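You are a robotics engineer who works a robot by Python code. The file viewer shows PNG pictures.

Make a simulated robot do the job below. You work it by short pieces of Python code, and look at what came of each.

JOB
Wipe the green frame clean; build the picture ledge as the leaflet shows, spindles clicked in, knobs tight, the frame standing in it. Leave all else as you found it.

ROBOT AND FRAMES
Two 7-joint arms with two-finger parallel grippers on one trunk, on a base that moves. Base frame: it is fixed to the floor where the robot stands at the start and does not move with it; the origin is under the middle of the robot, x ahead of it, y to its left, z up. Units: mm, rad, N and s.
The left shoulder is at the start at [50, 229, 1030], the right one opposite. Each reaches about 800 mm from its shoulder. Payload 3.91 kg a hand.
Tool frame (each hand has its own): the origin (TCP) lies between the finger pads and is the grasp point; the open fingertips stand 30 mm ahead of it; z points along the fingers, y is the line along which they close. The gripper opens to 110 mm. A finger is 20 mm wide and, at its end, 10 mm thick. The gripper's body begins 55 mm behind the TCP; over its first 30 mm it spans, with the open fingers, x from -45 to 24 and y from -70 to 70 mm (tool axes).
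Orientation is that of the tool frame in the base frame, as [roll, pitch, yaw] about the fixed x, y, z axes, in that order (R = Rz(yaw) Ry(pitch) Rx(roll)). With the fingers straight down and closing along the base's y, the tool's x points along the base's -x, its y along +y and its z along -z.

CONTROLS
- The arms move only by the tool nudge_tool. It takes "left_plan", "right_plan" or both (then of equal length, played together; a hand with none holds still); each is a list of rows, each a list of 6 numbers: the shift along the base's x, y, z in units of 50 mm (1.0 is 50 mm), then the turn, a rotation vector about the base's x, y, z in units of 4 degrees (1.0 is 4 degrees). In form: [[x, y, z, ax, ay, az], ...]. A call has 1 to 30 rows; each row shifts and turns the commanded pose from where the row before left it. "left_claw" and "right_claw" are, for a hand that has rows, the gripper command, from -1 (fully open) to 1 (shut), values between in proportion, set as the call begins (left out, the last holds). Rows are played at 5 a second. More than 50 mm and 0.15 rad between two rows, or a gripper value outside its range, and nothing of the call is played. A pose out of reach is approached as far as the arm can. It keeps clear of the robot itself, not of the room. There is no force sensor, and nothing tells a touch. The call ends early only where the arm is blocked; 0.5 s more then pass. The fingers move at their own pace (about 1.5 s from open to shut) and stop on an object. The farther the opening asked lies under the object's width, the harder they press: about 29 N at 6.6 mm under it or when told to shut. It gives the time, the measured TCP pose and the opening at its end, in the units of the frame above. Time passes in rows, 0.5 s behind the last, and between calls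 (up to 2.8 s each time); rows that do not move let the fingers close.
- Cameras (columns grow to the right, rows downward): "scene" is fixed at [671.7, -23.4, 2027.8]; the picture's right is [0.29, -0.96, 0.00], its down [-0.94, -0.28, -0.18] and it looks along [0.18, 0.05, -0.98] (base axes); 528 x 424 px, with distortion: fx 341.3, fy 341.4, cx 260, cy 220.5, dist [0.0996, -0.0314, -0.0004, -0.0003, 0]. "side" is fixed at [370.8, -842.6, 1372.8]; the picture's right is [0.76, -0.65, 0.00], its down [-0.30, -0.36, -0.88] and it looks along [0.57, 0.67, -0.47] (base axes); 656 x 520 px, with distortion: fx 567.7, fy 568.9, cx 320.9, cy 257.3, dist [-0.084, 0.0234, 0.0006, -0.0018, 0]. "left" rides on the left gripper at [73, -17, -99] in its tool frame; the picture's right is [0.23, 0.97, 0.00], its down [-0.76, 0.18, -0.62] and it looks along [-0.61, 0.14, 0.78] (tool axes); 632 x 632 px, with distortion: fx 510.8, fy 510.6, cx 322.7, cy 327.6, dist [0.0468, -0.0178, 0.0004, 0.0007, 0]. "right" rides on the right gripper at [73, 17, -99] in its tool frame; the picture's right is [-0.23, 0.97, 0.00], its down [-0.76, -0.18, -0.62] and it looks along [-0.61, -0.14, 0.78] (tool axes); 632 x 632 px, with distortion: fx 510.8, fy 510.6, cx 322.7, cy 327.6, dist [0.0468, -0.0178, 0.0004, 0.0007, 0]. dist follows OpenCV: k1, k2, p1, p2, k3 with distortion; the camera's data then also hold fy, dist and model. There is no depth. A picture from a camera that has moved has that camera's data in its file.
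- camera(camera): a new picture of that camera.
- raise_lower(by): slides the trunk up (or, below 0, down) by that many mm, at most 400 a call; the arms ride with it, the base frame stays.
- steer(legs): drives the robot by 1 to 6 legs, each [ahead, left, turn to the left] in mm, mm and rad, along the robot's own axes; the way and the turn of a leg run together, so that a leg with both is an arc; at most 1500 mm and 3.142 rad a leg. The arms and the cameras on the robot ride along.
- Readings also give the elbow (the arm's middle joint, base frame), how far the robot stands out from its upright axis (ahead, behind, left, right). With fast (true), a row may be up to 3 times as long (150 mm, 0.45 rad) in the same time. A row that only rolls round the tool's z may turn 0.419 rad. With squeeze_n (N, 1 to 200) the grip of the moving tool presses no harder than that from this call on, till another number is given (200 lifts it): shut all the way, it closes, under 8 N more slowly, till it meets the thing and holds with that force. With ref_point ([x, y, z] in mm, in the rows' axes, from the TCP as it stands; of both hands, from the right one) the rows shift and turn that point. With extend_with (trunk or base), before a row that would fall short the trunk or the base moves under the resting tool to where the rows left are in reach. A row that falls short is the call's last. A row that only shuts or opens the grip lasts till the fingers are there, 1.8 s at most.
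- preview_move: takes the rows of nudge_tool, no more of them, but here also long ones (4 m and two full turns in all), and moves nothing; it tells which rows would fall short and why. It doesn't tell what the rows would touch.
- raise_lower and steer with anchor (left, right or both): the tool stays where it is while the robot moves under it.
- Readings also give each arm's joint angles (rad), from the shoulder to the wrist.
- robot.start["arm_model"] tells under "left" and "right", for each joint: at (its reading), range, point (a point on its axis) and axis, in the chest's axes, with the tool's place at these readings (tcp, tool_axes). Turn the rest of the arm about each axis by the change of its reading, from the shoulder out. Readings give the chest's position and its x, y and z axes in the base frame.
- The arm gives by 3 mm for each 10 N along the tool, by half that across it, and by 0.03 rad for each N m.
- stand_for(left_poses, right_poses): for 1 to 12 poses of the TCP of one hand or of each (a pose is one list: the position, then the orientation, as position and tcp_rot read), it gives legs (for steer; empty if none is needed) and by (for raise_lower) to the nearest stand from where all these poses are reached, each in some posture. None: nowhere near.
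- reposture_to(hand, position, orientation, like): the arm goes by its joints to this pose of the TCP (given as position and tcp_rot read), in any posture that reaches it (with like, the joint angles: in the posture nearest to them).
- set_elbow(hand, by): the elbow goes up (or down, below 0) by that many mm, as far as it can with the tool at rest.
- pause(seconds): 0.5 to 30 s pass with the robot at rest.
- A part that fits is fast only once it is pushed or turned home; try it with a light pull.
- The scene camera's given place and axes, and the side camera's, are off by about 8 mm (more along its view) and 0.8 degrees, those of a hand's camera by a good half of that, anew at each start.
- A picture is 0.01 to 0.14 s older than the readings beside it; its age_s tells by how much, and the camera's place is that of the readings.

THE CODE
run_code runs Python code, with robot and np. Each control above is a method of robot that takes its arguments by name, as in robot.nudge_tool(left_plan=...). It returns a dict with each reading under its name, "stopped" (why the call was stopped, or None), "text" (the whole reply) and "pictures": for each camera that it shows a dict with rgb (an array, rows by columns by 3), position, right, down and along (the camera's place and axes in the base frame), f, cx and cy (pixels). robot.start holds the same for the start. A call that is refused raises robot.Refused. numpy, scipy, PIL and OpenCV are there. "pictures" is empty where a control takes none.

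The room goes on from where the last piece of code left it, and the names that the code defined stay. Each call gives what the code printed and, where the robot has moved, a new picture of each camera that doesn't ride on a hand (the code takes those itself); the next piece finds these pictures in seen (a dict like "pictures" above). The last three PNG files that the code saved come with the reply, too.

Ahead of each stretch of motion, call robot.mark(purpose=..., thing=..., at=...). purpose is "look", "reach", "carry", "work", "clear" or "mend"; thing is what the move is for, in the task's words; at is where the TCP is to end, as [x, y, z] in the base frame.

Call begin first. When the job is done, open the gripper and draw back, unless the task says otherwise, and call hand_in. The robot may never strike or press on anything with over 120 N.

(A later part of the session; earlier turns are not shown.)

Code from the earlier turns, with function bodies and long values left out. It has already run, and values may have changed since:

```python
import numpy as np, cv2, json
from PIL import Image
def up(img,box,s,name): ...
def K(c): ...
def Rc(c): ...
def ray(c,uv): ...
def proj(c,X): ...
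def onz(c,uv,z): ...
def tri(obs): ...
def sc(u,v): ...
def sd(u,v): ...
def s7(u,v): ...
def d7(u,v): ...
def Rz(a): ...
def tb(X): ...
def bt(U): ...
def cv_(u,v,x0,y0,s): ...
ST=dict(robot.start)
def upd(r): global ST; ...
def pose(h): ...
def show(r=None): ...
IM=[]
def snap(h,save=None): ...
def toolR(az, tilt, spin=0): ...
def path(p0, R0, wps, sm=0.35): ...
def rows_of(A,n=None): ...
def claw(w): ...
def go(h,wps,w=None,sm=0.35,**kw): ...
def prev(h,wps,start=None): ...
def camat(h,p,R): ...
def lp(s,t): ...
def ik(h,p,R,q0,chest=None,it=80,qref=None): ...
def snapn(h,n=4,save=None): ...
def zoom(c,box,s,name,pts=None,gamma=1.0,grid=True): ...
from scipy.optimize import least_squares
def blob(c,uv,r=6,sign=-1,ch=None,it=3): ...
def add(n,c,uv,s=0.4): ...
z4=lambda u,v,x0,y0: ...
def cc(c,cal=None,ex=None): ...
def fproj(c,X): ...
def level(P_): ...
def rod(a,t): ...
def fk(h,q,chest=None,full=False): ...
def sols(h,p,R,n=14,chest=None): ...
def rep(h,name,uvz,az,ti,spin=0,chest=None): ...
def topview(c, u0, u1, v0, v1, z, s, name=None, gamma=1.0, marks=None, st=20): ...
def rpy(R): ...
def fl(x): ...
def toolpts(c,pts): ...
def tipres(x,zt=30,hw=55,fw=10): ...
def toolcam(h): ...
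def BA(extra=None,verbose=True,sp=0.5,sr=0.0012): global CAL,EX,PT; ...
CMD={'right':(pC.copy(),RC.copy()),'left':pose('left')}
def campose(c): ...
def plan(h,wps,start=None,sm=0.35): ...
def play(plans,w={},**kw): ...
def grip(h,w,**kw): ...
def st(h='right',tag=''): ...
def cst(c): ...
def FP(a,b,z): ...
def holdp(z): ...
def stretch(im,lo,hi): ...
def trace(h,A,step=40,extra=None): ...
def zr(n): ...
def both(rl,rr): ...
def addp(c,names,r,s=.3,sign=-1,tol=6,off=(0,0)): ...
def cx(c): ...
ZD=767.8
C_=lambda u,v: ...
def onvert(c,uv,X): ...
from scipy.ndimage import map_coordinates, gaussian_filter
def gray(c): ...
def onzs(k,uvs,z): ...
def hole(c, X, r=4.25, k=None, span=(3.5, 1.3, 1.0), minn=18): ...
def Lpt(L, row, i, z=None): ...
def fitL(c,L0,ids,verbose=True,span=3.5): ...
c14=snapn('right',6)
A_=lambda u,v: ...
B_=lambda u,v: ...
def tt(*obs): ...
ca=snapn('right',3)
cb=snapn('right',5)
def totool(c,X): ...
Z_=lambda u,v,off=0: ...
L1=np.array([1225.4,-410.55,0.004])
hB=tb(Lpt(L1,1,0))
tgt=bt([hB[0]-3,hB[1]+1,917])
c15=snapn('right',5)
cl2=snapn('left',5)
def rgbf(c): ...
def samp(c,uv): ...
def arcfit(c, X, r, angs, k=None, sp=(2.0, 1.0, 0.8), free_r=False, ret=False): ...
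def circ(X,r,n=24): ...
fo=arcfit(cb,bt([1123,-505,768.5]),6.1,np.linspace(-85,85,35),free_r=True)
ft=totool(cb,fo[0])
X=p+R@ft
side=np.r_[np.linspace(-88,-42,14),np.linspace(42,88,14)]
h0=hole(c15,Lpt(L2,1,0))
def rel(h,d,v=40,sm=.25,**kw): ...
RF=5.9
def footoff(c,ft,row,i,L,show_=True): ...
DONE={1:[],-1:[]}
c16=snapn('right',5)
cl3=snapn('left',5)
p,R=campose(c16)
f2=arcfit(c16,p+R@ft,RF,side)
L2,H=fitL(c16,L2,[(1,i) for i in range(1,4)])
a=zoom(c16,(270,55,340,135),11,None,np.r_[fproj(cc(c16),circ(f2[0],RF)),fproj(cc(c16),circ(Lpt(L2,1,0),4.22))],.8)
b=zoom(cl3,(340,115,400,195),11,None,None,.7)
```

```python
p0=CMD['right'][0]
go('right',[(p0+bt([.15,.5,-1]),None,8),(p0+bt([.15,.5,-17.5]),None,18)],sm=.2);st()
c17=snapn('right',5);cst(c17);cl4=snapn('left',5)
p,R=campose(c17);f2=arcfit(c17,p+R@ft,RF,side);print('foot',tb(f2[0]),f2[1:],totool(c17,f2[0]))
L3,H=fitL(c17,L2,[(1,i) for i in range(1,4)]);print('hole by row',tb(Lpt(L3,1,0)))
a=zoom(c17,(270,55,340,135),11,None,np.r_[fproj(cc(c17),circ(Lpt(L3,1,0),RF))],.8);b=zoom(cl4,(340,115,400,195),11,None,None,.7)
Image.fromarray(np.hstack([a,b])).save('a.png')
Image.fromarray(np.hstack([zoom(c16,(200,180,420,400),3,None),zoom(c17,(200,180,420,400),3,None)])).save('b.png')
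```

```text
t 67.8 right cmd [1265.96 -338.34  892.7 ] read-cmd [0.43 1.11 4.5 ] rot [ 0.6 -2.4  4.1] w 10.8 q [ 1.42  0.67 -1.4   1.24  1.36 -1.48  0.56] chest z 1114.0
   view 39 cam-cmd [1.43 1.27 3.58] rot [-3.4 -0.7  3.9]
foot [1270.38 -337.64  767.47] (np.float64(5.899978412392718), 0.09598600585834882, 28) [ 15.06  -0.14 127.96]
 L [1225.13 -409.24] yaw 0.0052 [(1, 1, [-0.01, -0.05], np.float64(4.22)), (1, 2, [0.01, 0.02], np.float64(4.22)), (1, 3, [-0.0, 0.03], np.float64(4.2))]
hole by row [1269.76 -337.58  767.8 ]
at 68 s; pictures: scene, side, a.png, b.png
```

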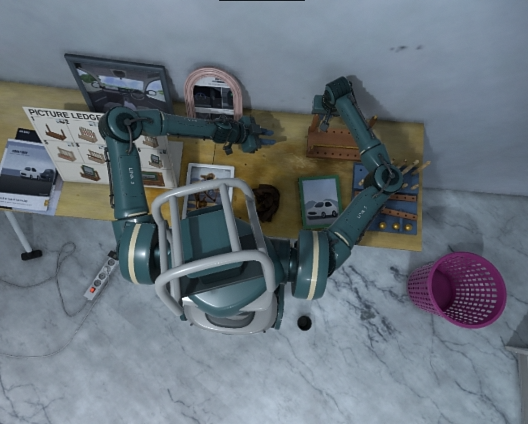

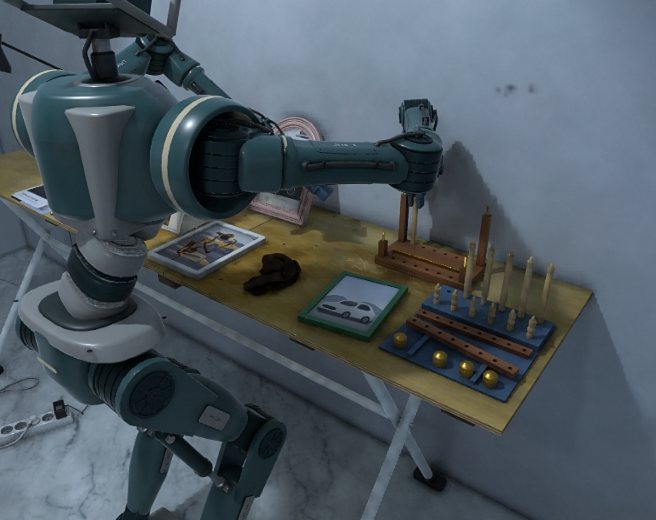

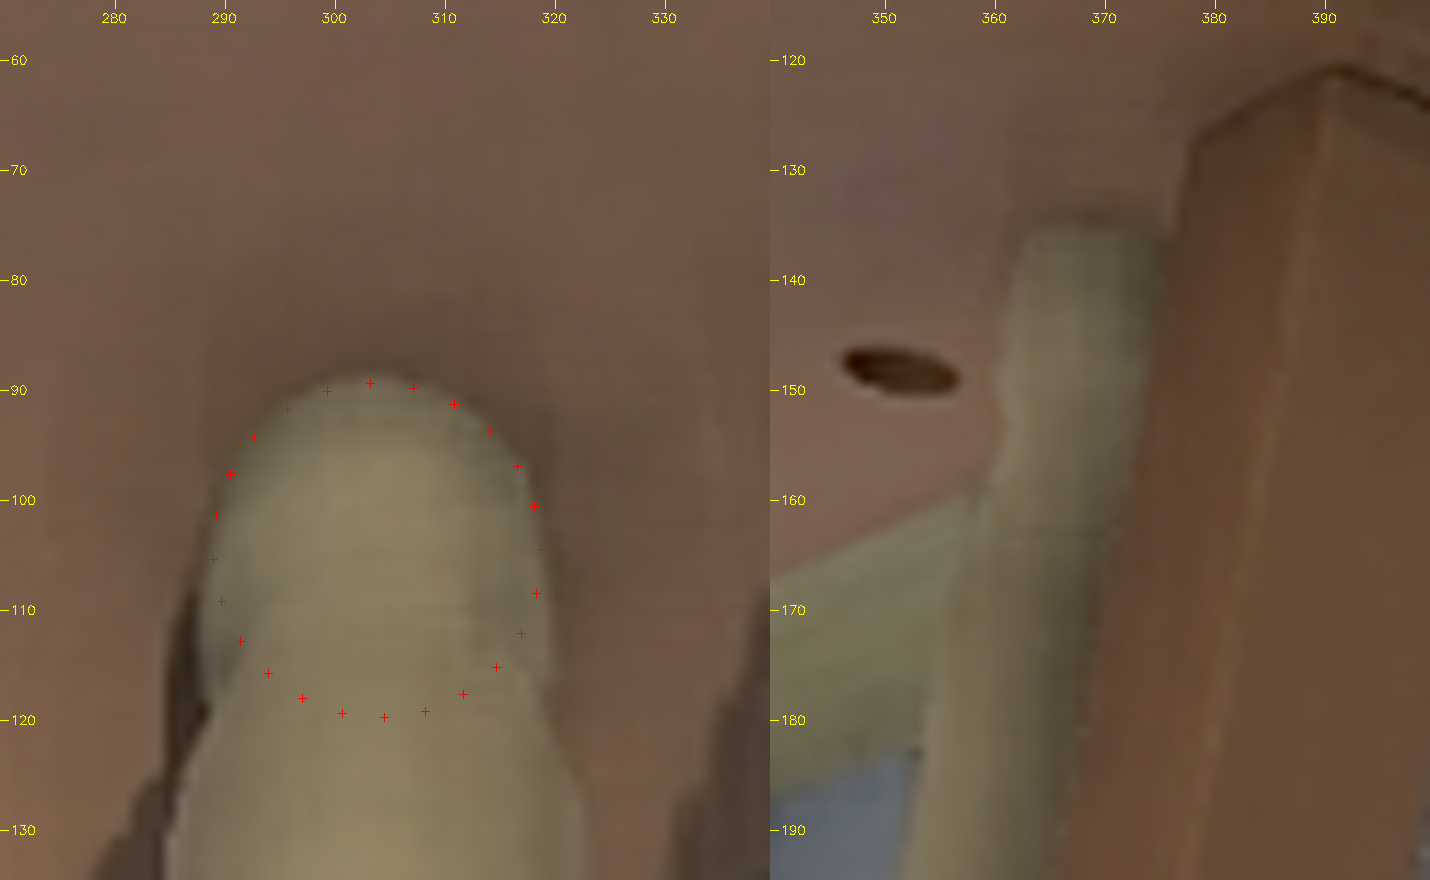

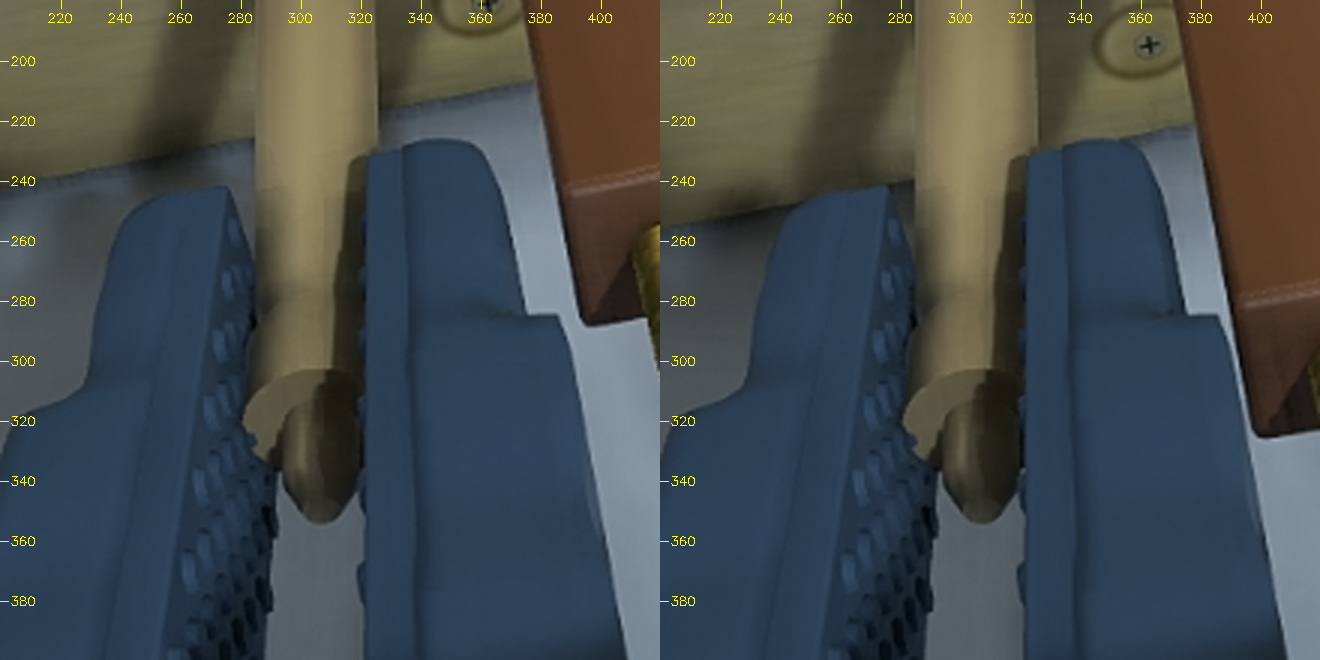

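```python
robot.mark(purpose='work',thing='long spindle 1 (light pull)',at=fl(CMD['right'][0]+[0,0,11]))
play({'right':[[0,0,2/50,0,0,0],[0,0,2/50,0,0,0],[0,0,.3/50,0,0,0],[0,0,1.2/50,0,0,0],[0,0,2.5/50,0,0,0],[0,0,3/50,0,0,0]]},{'right':0},squeeze_n=1.2);st()
c18=snapn('right',5);cst(c18);cl5=snapn('left',5)
a=zoom(c18,(240,55,380,380),2.7,None,None,.8);b=zoom(cl5,(340,115,440,195),11,None,None,.7)
Image.fromarray(np.hstack([a[:877],b[:877]])).save('a.png')
```

```text
t 69.6 right cmd [1265.96 -338.34  903.7 ] read-cmd [-1.03 -0.53 -0.4 ] rot [ 0.6 -0.4  2.1] w 12.2 q [ 1.43  0.68 -1.4   1.25  1.36 -1.5   0.56] chest z 1114.1
   view 41 cam-cmd [ 0.83 -0.59 -1.03] rot [-3.5  1.7  1.8]
at 70 s; pictures: scene, side, a.png
```

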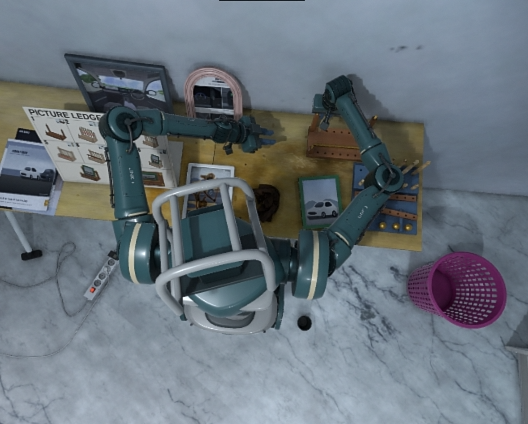

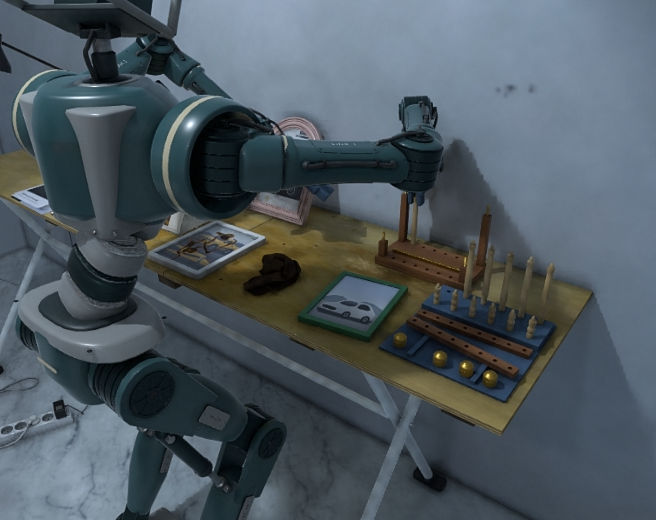

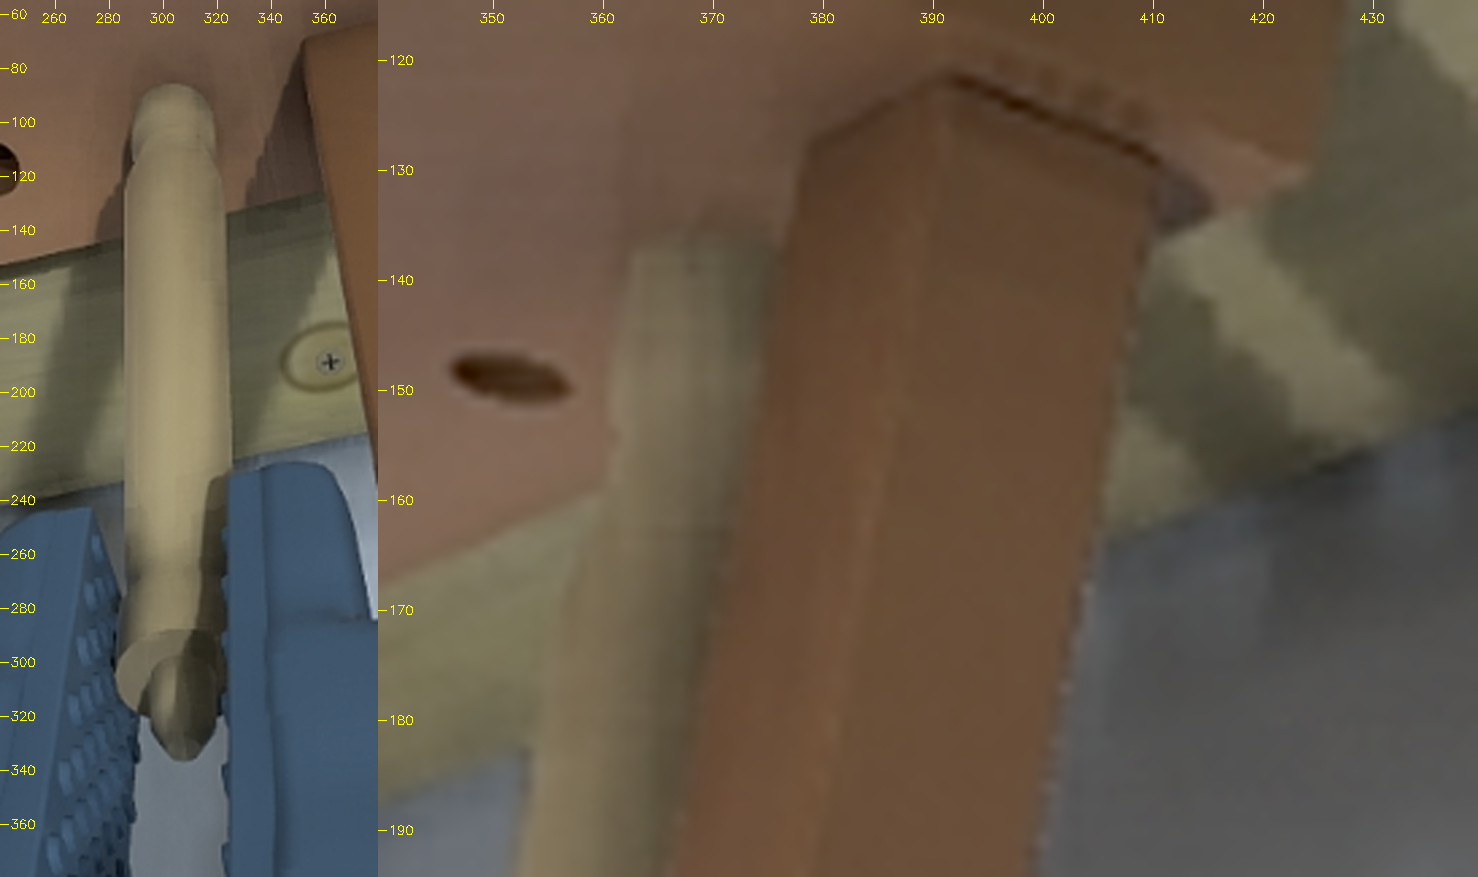

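```python
def shift(a,b,box):
    x0,y0,x1,y1=box;A=gray(a)[y0:y1,x0:x1];B=gray(b)
    M=np.float32([[1,0,x0],[0,1,y0]])
    try: cc_,M=cv2.findTransformECC(A,B,M,cv2.MOTION_TRANSLATION,(3,60,1e-6),None,3)
    except Exception as e: return None
    return np.array([M[0,2]-x0,M[1,2]-y0])
for nm,bx in [('B holes',(285,140,358,185)),('BL corner',(380,90,435,135)),('FL corner',(225,10,290,90)),('screw',(440,120,475,145)),('frame',(60,30,115,90)),('short',(35,100,75,205))]:
    print(nm,[shift(cl3,x,bx) for x in(cl2,cl4,cl5)])
```

```text
B holes [array([ 0.04, -0.16], dtype=float32), array([ 0.26, -0.48], dtype=float32), array([0.24, 0.18], dtype=float32)]
BL corner [array([-0.08, -0.22], dtype=float32), array([ 0.33, -0.47], dtype=float32), array([0.73, 0.48], dtype=float32)]
FL corner [array([-0.07, -0.2 ], dtype=float32), array([ 0.67, -0.46], dtype=float32), array([1.12, 0.27], dtype=float32)]
screw [array([-0.05, -0.2 ], dtype=float32), array([ 0.3 , -0.56], dtype=float32), array([ 0.1 , -0.21], dtype=float32)]
frame [array([-0.06, -0.16], dtype=float32), array([ 0.63, -0.21], dtype=float32), array([-0.29, -0.13], dtype=float32)]
short [array([ 0.03, -0.1 ], dtype=float32), array([ 0.57, -0.26], dtype=float32), array([-0.25, -0.08], dtype=float32)]
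at 70 s; pictures: none, as the robot has not moved
```

```python
DONE[1]=[0];LL=L2.copy()
for j,uv in enumerate([(1124,-543.7),(1124,-582.2)]):
    for c in(c14,ca):
        f=arcfit(c,bt([*uv,768.5]),RF,np.linspace(-85,85,35),sp=(2.5,1,.8));print(j,c['id'],tb(f[0]),round(f[2],3))
def footfit(c,X,full=True,sp=2.5): return arcfit(c,X,RF,np.linspace(-85,85,35) if full else side,sp=(sp,1,.8))
def pick_long(n,foot):
    global ft,cg
    g=np.array([foot[0]-1.6,foot[1]+1.7,897.7]);p=tb(CMD['right'][0])
    robot.mark(purpose='reach',thing=f'long spindle {n}',at=fl(bt(g)))
    w=[(bt([p[0],p[1],945]),None,130),(bt([p[0]-45,p[1]-25,965]),None,220),(bt([g[0]+12,g[1]+12,962]),None,230),(bt([g[0],g[1],940]),None,140),(bt(g),None,80)]
    go('right',w,w=20,sm=.3,squeeze_n=200);st()
    grip('right',0);cg=snapn('right',4);cst(cg)
    f=footfit(cg,bt([*foot,768.5]));ft=totool(cg,f[0]);print(' width',ST['right_width'],'foot',tb(f[0]),round(f[2],3),'tool',ft)
    nx=footfit(cg,f[0]+bt([0,-38.3,0])) if n<6 else None
    if nx: print(' next',tb(nx[0]),round(nx[2],3))
    return tb(nx[0])[:2] if nx else None
def carry_long(n,i):
    h=tb(Lpt(LL,1,i));p=tb(CMD['right'][0]);t=np.array([h[0]-3.2+(ft[0]-15.68),h[1]+.3,911.5])
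    robot.mark(purpose='carry',thing=f'long spindle {n}',at=fl(bt(t)))
    w=[(bt([p[0],p[1],928]),None,80),(bt([p[0]+8,p[1]+.35*(t[1]-p[1]),975]),None,190),(bt([1205,t[1]+8-.25*(t[1]-p[1]) if t[1]>-440 else t[1]+6,975]),None,220),(bt([t[0]-4,t[1],945]),None,200),(bt([t[0],t[1],930]),None,100),(bt(t),None,55)]
    go('right',w,sm=.3);st()
def look_over(row,i,name='a.png',box=(265,55,345,135)):
    global LL,ch
    ch=snapn('right',5);cst(ch);p,R=campose(ch)
    f=footfit(ch,p+R@ft,False,1.4)
    ids=[(row,j) for j in range(6) if j not in DONE[row] and j!=i]
    Lr=None
    if len(ids)>=1:
        try: Lr,H=fitL(ch,LL,ids[:3])
        except Exception as e: print('no row fit')
    h=arcfit(ch,Lpt(LL if Lr is None else Lr,row,i),4.22,np.linspace(-70,70,29),sp=(.7 if Lr is not None else 2,.7,.5))
    print(' foot',tb(f[0]),round(f[2],3),'tool',totool(ch,f[0]),'| hole arc',tb(h[0]),round(h[2],3),'| by row',None if Lr is None else tb(Lpt(Lr,row,i)))
    if Lr is not None: LL=Lr
    d=tb(h[0]-f[0]);print(' needed',d)
    im=zoom(ch,box,9,name,np.r_[fproj(cc(ch),circ(f[0],RF)),fproj(cc(ch),circ(h[0],4.22))],.8)
    return d,im,tb((h[0] if Lr is None else Lpt(Lr,row,i))-f[0])
robot.mark(purpose='clear',thing='long spindle 1',at=fl(CMD['right'][0]+[0,0,40]))
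nxt=pick_long(2,(1123.7,-543.8))
carry_long(2,1)
d,im,d2=look_over(1,1);print(d2)
Image.fromarray(ch['rgb']).save('b.png')
```

```text
0 30 [1124.62 -543.38  768.5 ] 0.031
0 32 [1123.13 -542.96  768.5 ] 0.042
1 30 [1124.33 -581.47  768.5 ] 0.053
1 32 [1122.95 -580.83  768.5 ] 0.033
 t 72.5 right cmd [1122.1 -542.1  897.7] read-cmd [ 1.5   0.01 -1.6 ] rot [-1.6 -0.4  3.8] w 19.6 q [ 1.28  1.37 -1.33  1.64  1.47 -1.4   0.27] chest z 1114.9
   view 43 cam-cmd [ 1.58 -0.46 -0.69] rot [-4.  -0.9  2.2]
 width 10.6 foot [1123.92 -543.09  768.5 ] 0.069 tool [ 17.76  -0.02 127.28]
 next [1123.78 -581.03  768.5 ] 0.045
 t 76.0 right cmd [1268.15 -366.92  911.5 ] read-cmd [-0.1  -0.27 -1.5 ] rot [-1.6 -0.4  1.8] w 10.6 q [ 1.44  0.72 -1.4   1.22  1.38 -1.5   0.49] chest z 1112.5
   view 44 cam-cmd [ 1.03  0.09 -1.03] rot [-3.9  1.8  1.7]
 L [1225.3  -409.16] yaw 0.0036 [(1, 2, [0.01, 0.1], np.float64(4.22)), (1, 3, [-0.01, -0.01], np.float64(4.23)), (1, 4, [0.01, -0.09], np.float64(4.23))]
 foot [1269.37 -367.42  781.96] 0.044 tool [ 17.47  -0.09 127.32] | hole arc [1270.3  -365.85  767.8 ] 0.064 | by row [1270.15 -366.14  767.8 ]
 needed [  0.93   1.57 -14.16]
[  0.78   1.27 -14.16]
at 76 s; pictures: scene, side, a.png, b.png
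```

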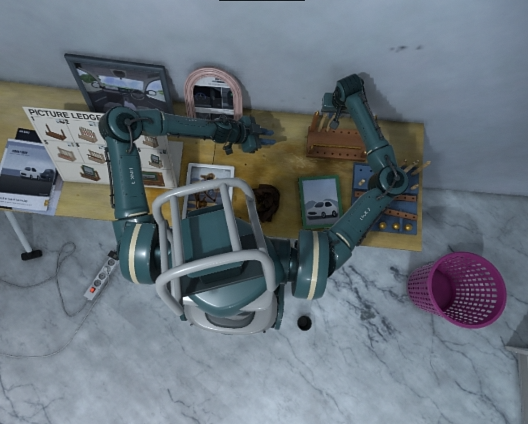

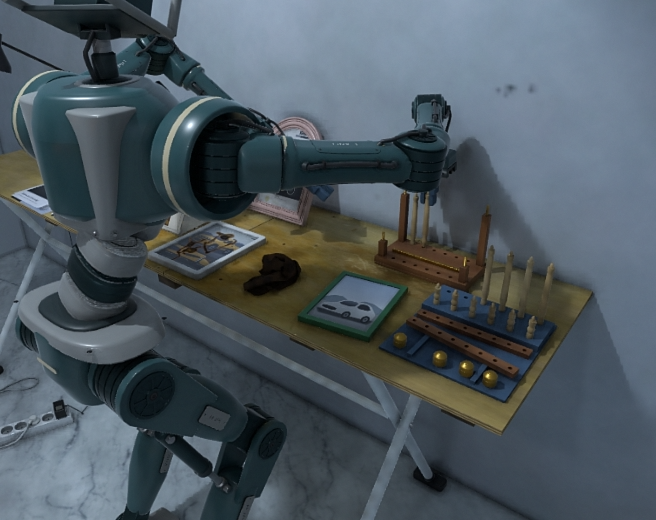

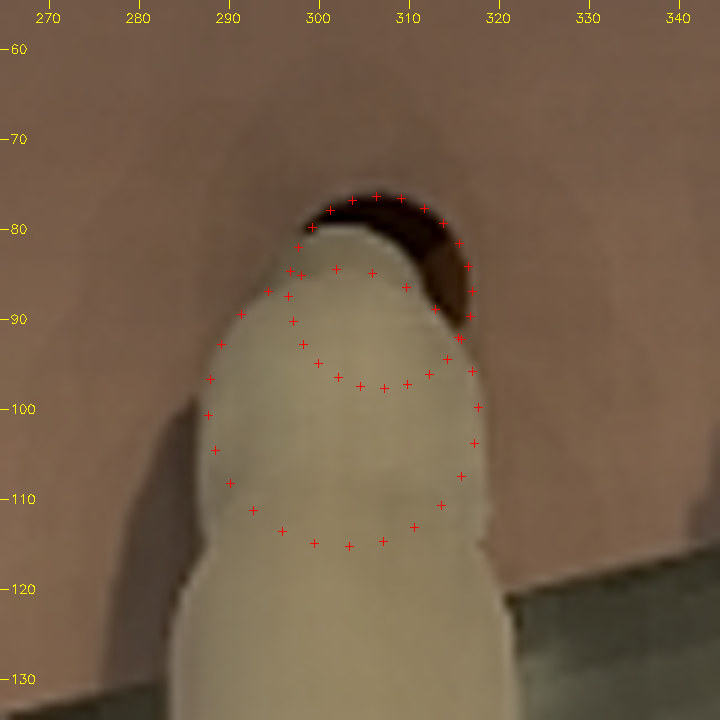

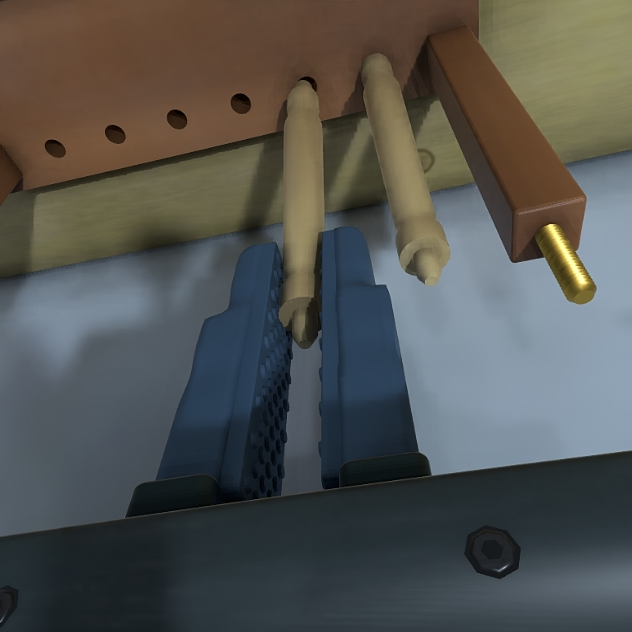

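```python
def press(name,d,over=4.8):
    p0=CMD['right'][0]
    robot.mark(purpose='work',thing=name+' (press home, light pull)',at=fl(p0+bt([d[0],d[1],d[2]-over])))
    go('right',[(p0+bt([d[0],d[1],-.8]),None,7),(p0+bt([d[0],d[1],d[2]-over]),None,22)],sm=.2);st()
    c=snapn('right',3);cst(c);p,R=campose(c);fz=(p+R@ft)[2]-ZD;print(' foot above deck %.2f'%fz)
    return c,fz
def pull(over=4.8):
    play({'right':[[0,0,x/50,0,0,0] for x in (over/2-.3,over/2-.3,.4,1.3,2.5,3)]},{'right':0},squeeze_n=1.2);st()
    c=snapn('right',3);cst(c);return c
def seat(name,row,i,d,box=(235,55,385,385),s=2.6):
    c1,fz=press(name,d)
    ims=[zoom(c1,box,s,None,None,.8)]
    if fz<1.3:
        c2_=pull();p,R=campose(c2_)
        ims.append(zoom(c2_,box,s,None,fproj(cc(c2_),circ(Lpt(LL,row,i),RF,12)),.8))
    l=snapn('left',3);ims.append(cv2.resize(zoom(l,(170,60,440,330),4,None,None,.7),(ims[0].shape[0],)*2))
    Image.fromarray(np.hstack(ims)).save('a.png');return fz
seat('long spindle 2',1,1,[.8,1.3,-14.2])
```

```text
t 77.6 right cmd [1268.95 -365.62  892.5 ] read-cmd [ 0.12 -1.07  4.8 ] rot [-2.6  1.6  1.6] w 10.6 q [ 1.42  0.71 -1.4   1.21  1.37 -1.48  0.49] chest z 1112.2
   view 45 cam-cmd [-0.09  0.12  3.19] rot [-5.2  3.   2.6]
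 foot above deck -0.62
 t 79.2 right cmd [1268.95 -365.62  903.9 ] read-cmd [ 1.37  0.51 -0.7 ] rot [-2.6  1.6  1.6] w 11.9 q [ 1.43  0.71 -1.39  1.21  1.37 -1.49  0.49] chest z 1113.5
   view 46 cam-cmd [ 0.27 -0.5  -0.14] rot [-3.4  3.   1.5]
at 79 s; pictures: scene, side, a.png
```

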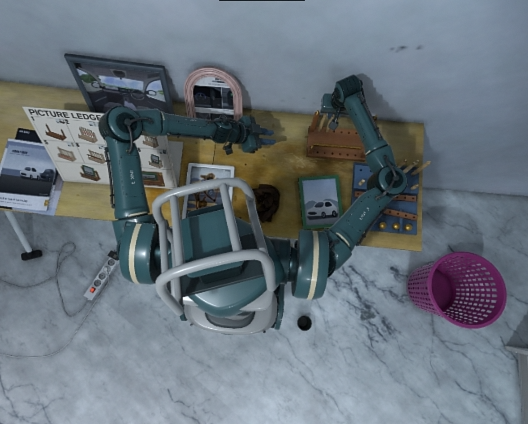

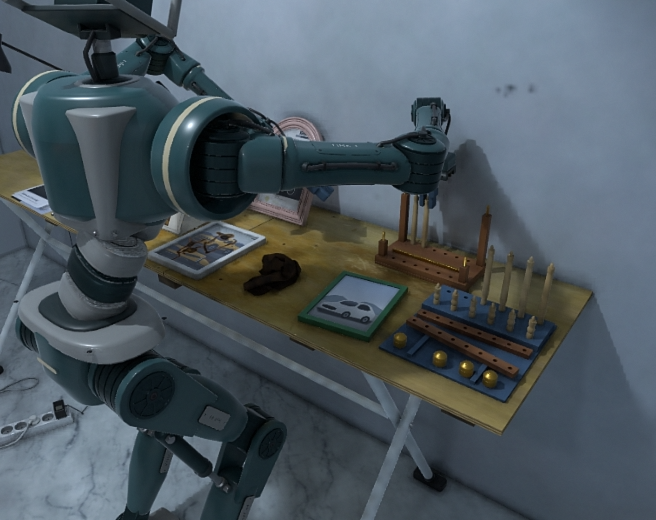

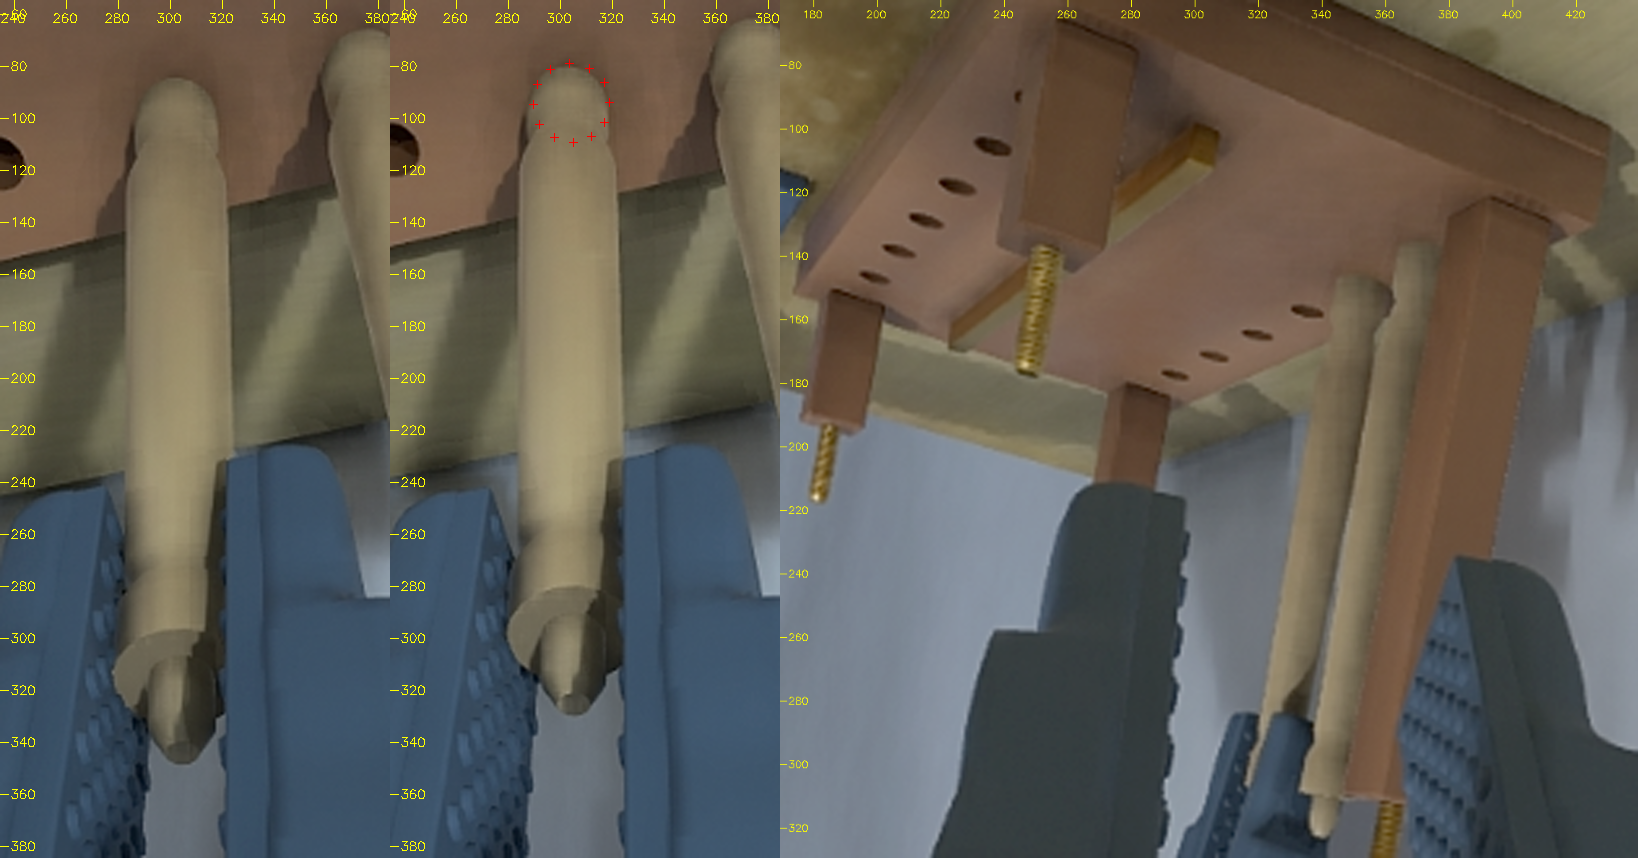

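```python
DONE[1]=[0,1]
def do_long(n):
    global nxt
    i=n-1
    robot.mark(purpose='clear',thing=f'long spindle {n-1}',at=fl(CMD['right'][0]+[0,0,40]))
    nxt=pick_long(n,nxt)
    assert 10<ST['right_width']<11.6 and abs(ft[1])<1.5
    carry_long(n,i)
    d,im,d2=look_over(1,i,'b.png');print(d2)
    if np.abs(d-d2).max()<.7 and np.abs(d[:2]).max()<2.5:
        fz=seat(f'long spindle {n}',1,i,(d+2*d2)/3)
        if fz<1.3: DONE[1].append(i)
    else: print('not pressed')
do_long(3)
```

```text
t 82.0 right cmd [1122.18 -579.33  897.7 ] read-cmd [-0.52  0.36  1.5 ] rot [-1.6  2.6 -0.2] w 19.8 q [ 1.32  1.39 -1.37  1.54  1.5  -1.39  0.15] chest z 1116.9
   view 48 cam-cmd [-0.85 -0.34 -0.25] rot [-5.4  3.5  2. ]
 width 10.6 foot [1121.89 -580.79  768.5 ] 0.07 tool [ 16.94  -0.42 127.84]
 next [1121.66 -618.73  768.5 ] 0.058
 t 85.5 right cmd [1268.31 -394.41  911.5 ] read-cmd [ 0.85 -0.38 -0.3 ] rot [ 0.6 -2.4  1.1] w 10.6 q [ 1.41  0.75 -1.36  1.19  1.37 -1.49  0.42] chest z 1121.8
   view 49 cam-cmd [-0.42 -0.71  0.56] rot [-1.8 -0.8  3.1]
 L [1224.99 -410.36] yaw 0.0005 [(1, 3, [0.01, 0.07], np.float64(4.22)), (1, 4, [-0.02, 0.01], np.float64(4.24)), (1, 5, [0.0, -0.08], np.float64(4.23))]
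 foot [1268.88 -395.67  783.11] 0.037 tool [ 17.06  -0.31 127.82] | hole arc [1269.96 -395.84  767.8 ] 0.024 | by row [1269.98 -396.05  767.8 ]
 needed [  1.08  -0.17 -15.31]
[  1.1   -0.38 -15.31]
 t 87.0 right cmd [1269.41 -394.72  891.39] read-cmd [-1.15 -0.5   7.01] rot [ 0.6 -4.4  1.1] w 10.6 q [ 1.38  0.74 -1.36  1.18  1.35 -1.47  0.41] chest z 1122.9
   view 50 cam-cmd [-0.9  -1.17  6.14] rot [-4.2 -1.1  1.6]
 foot above deck 0.78
 t 88.5 right cmd [1269.41 -394.72  902.79] read-cmd [ 0.09  0.06 -1.49] rot [-0.6 -5.4  2.9] w 11.8 q [ 1.39  0.75 -1.35  1.19  1.35 -1.47  0.42] chest z 1122.5
   view 51 cam-cmd [-0.62 -0.39 -1.85] rot [-4.2 -2.4  0.4]
at 89 s; pictures: scene, side, b.png, a.png
```

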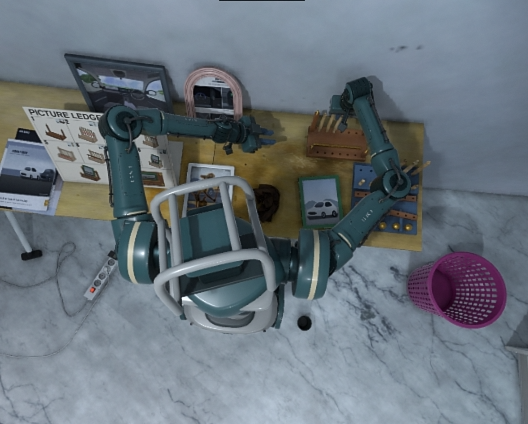

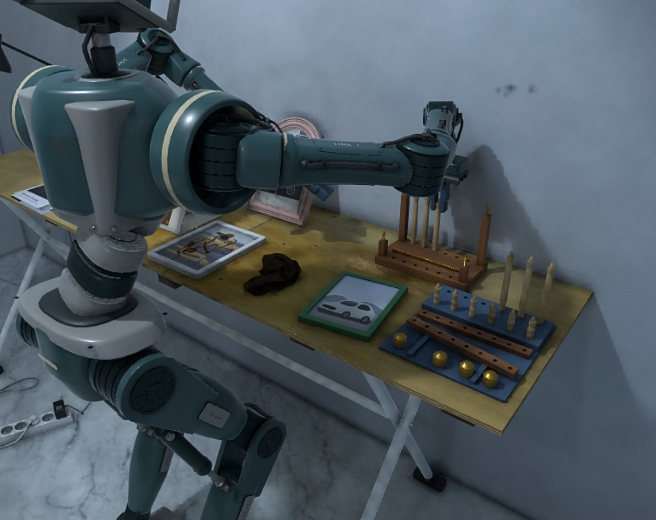

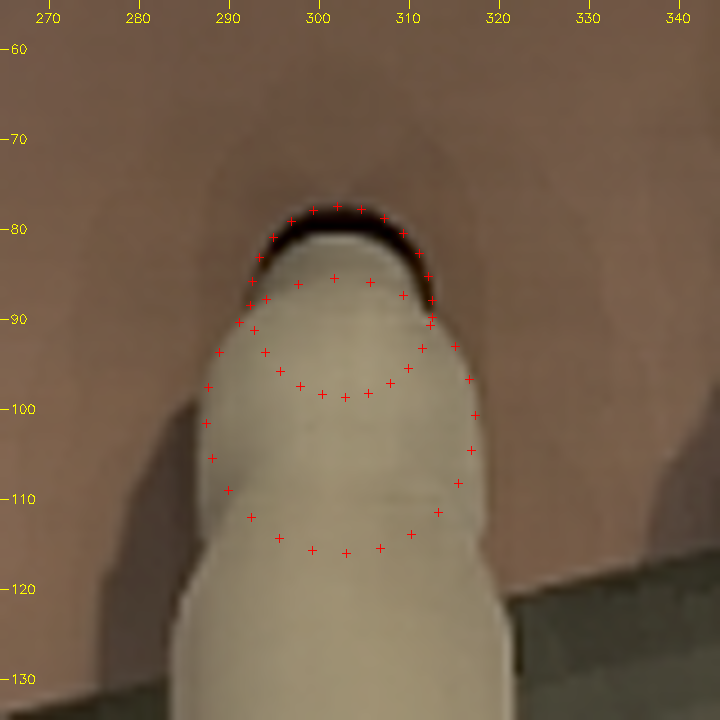

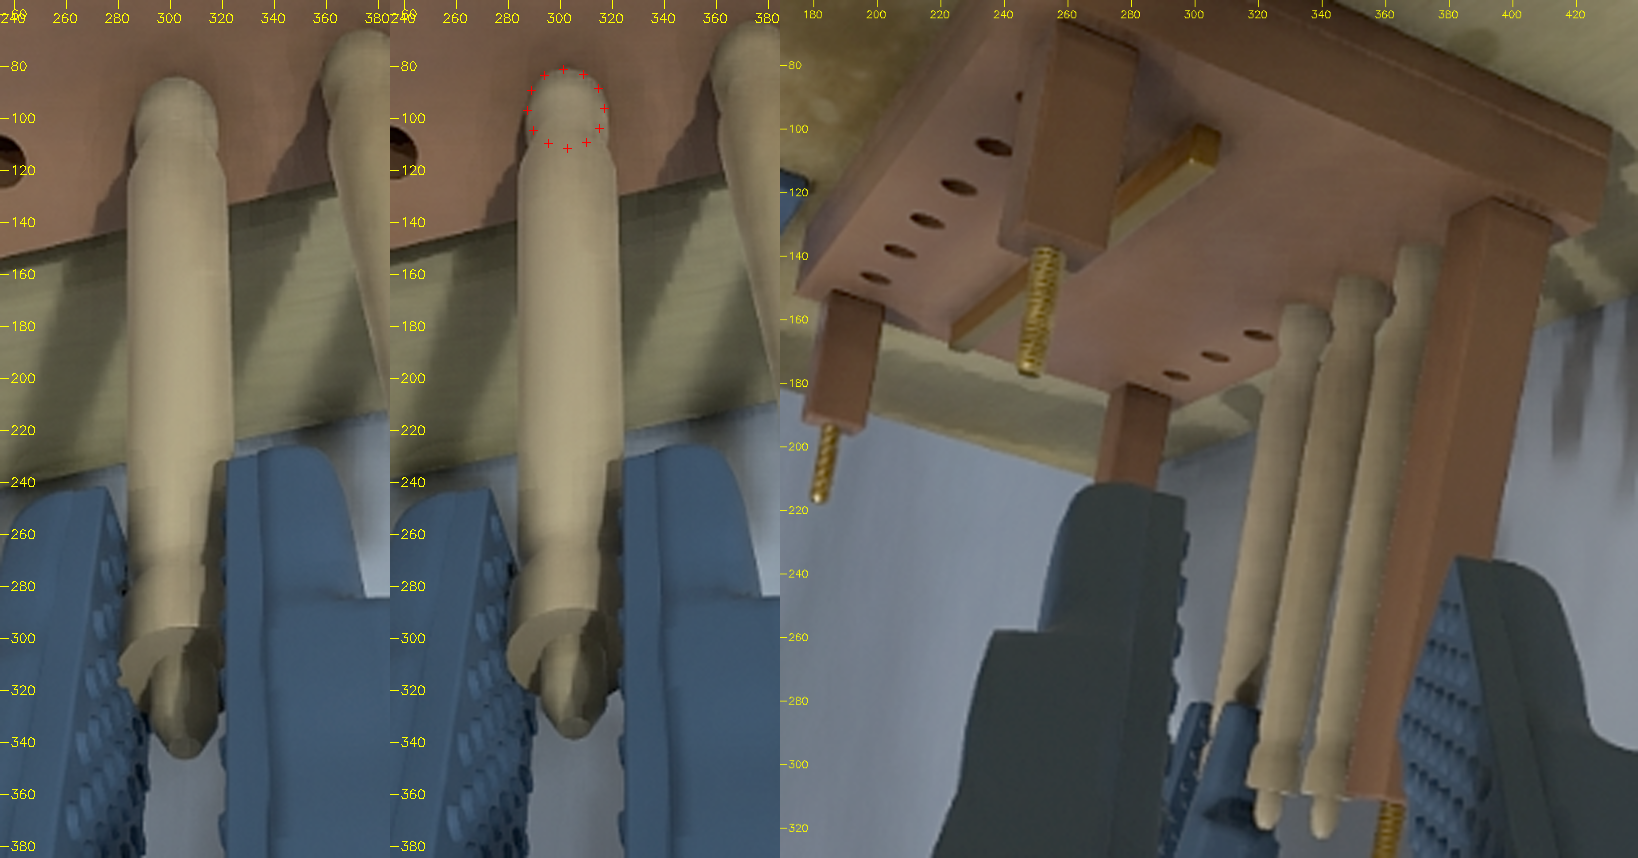

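```python
def seat(name,row,i,d,box=(235,55,385,385),s=2.6,lbox=(170,60,440,330)):
    c1,fz=press(name,d)
    defl=((pose('right')[0]+campose(c1)[0])/2-CMD['right'][0])[2]
    ims=[zoom(c1,box,s,None,None,.8)]
    if fz<1.6:
        c2_=pull(float(np.clip(defl+.8,4,8)));p,R=campose(c2_)
        ims.append(zoom(c2_,box,s,None,fproj(cc(c2_),circ(Lpt(LL,row,i),RF,12)),.8))
    l=snapn('left',3);ims.append(cv2.resize(zoom(l,lbox,4,None,None,.7),(ims[0].shape[0],)*2))
    Image.fromarray(np.hstack(ims)).save('a.png');return fz
do_long(4)
```

```text
t 91.5 right cmd [1120.06 -617.03  897.7 ] read-cmd [-0.3  -2.61 -0.1 ] rot [1.6 4.6 2.2] w 20.0 q [ 1.25  1.4  -1.3   1.42  1.52 -1.38  0.02] chest z 1121.9
   view 53 cam-cmd [-2.19 -1.14  0.6 ] rot [-2.4 -4.6  2.1]
 width 10.6 foot [1121.27 -618.47  768.5 ] 0.063 tool [ 15.3    0.   128.94]
 next [1120.99 -656.36  768.5 ] 0.055
 t 95.2 right cmd [1266.42 -424.33  911.5 ] read-cmd [ 0.19 -0.99 -0.9 ] rot [-0.6 -1.4 -0.1] w 10.6 q [ 1.42  0.8  -1.36  1.17  1.39 -1.49  0.35] chest z 1117.0
   view 54 cam-cmd [ 0.5  -0.15 -0.53] rot [-1.8  0.3  0.5]
 L [1225.99 -409.33] yaw -0.0026 [(1, 4, [0.01, 0.05], np.float64(4.24)), (1, 5, [-0.01, -0.05], np.float64(4.26))]
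 foot [1269.61 -424.69  781.15] 0.06 tool [ 15.36   0.02 128.93] | hole arc [1270.81 -423.62  767.8 ] 0.037 | by row [1270.95 -423.74  767.8 ]
 needed [  1.19   1.07 -13.35]
[  1.34   0.95 -13.35]
 t 96.8 right cmd [1267.7  -423.33  893.35] read-cmd [-0.08  0.46  6.65] rot [-0.6 -1.4 -0.1] w 10.6 q [ 1.4   0.79 -1.36  1.16  1.38 -1.47  0.35] chest z 1118.0
   view 55 cam-cmd [-1.99 -0.06  6.03] rot [-2.1 -2.   0.6]
 foot above deck 1.76
at 97 s; pictures: scene, side, b.png, a.png
```

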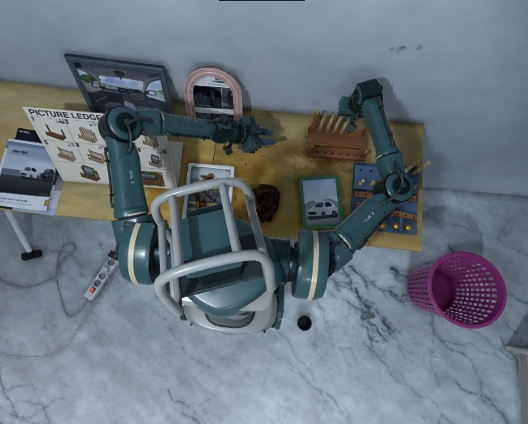

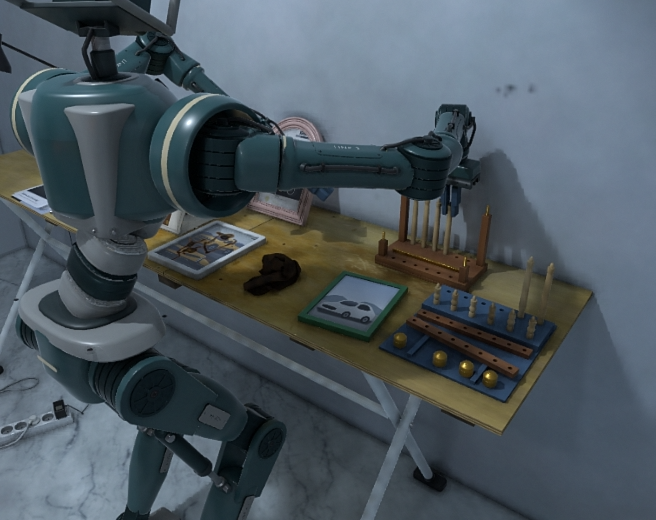

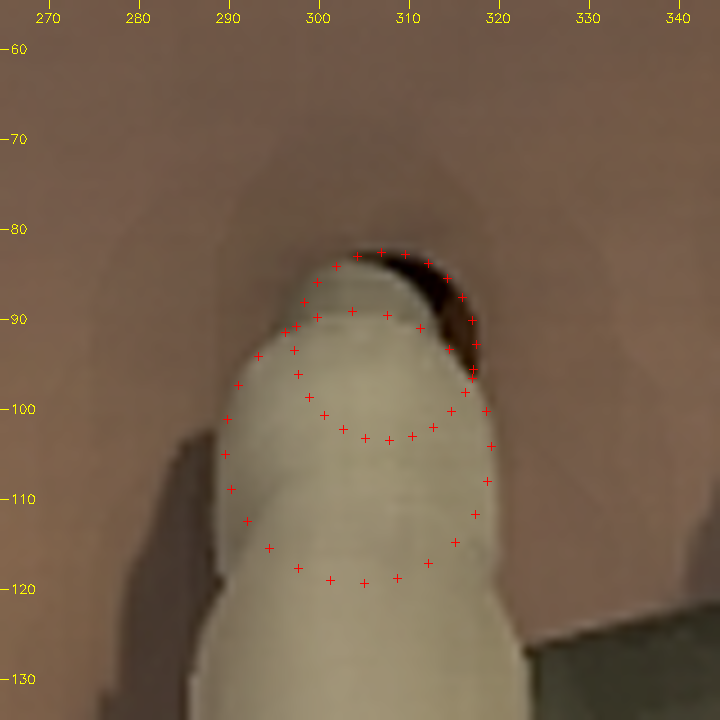

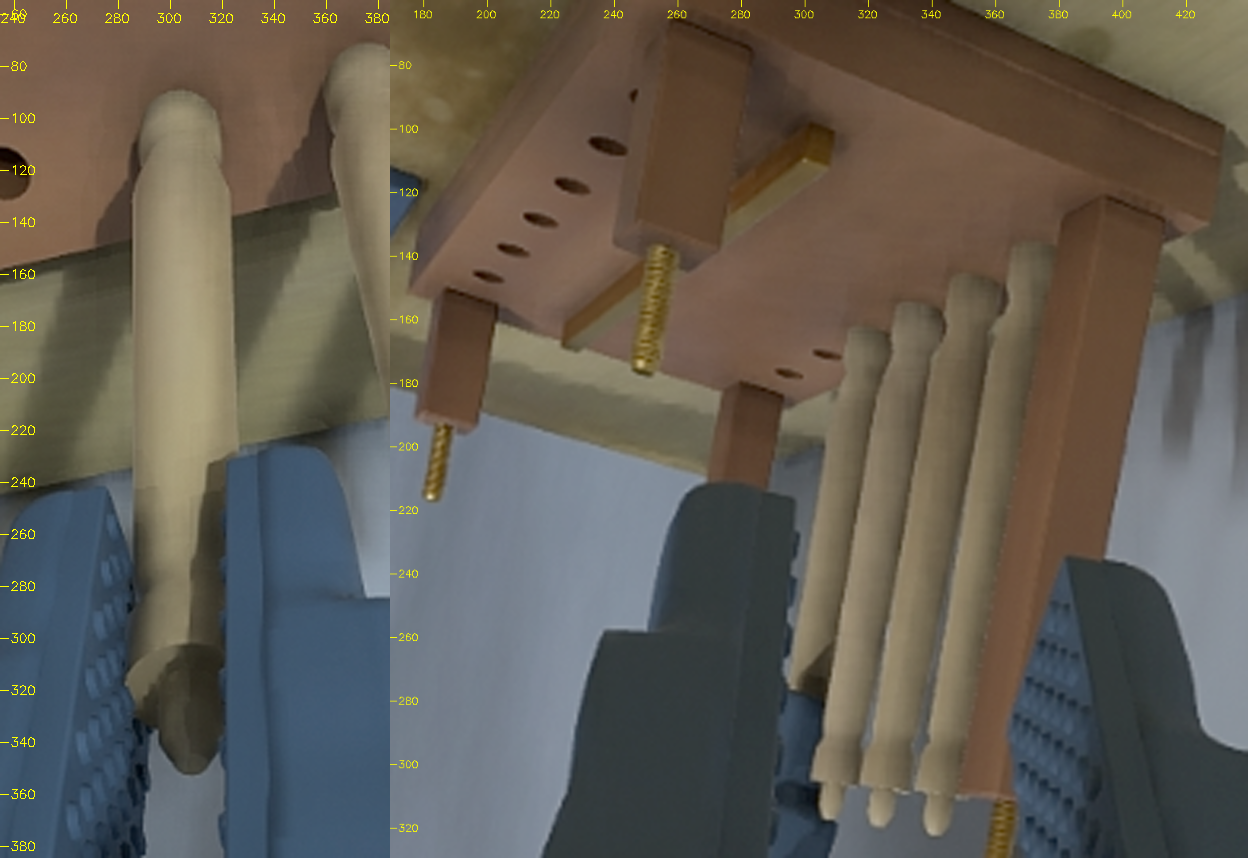

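```python
c1=IM[55];c2_=pull(7.0);l=snapn('left',5)
ims=[zoom(c1,(235,55,385,385),2.6,None,None,.8),zoom(c2_,(235,55,385,385),2.6,None,fproj(cc(c2_),circ(Lpt(LL,1,3),RF,12)),.8),cv2.resize(zoom(l,(280,115,400,205),9,None,None,.7),(1144,858))]
Image.fromarray(np.hstack(ims)).save('a.png')
```

```text
t 98.4 right cmd [1267.7  -423.33  906.95] read-cmd [ 0.24 -0.93 -0.45] rot [-0.6 -1.4 -0.1] w 11.9 q [ 1.41  0.79 -1.35  1.16  1.38 -1.48  0.35] chest z 1117.7
   view 57 cam-cmd [-0.16 -1.5  -1.78] rot [-2.5  0.5  2.2]
at 98 s; pictures: scene, side, a.png
```

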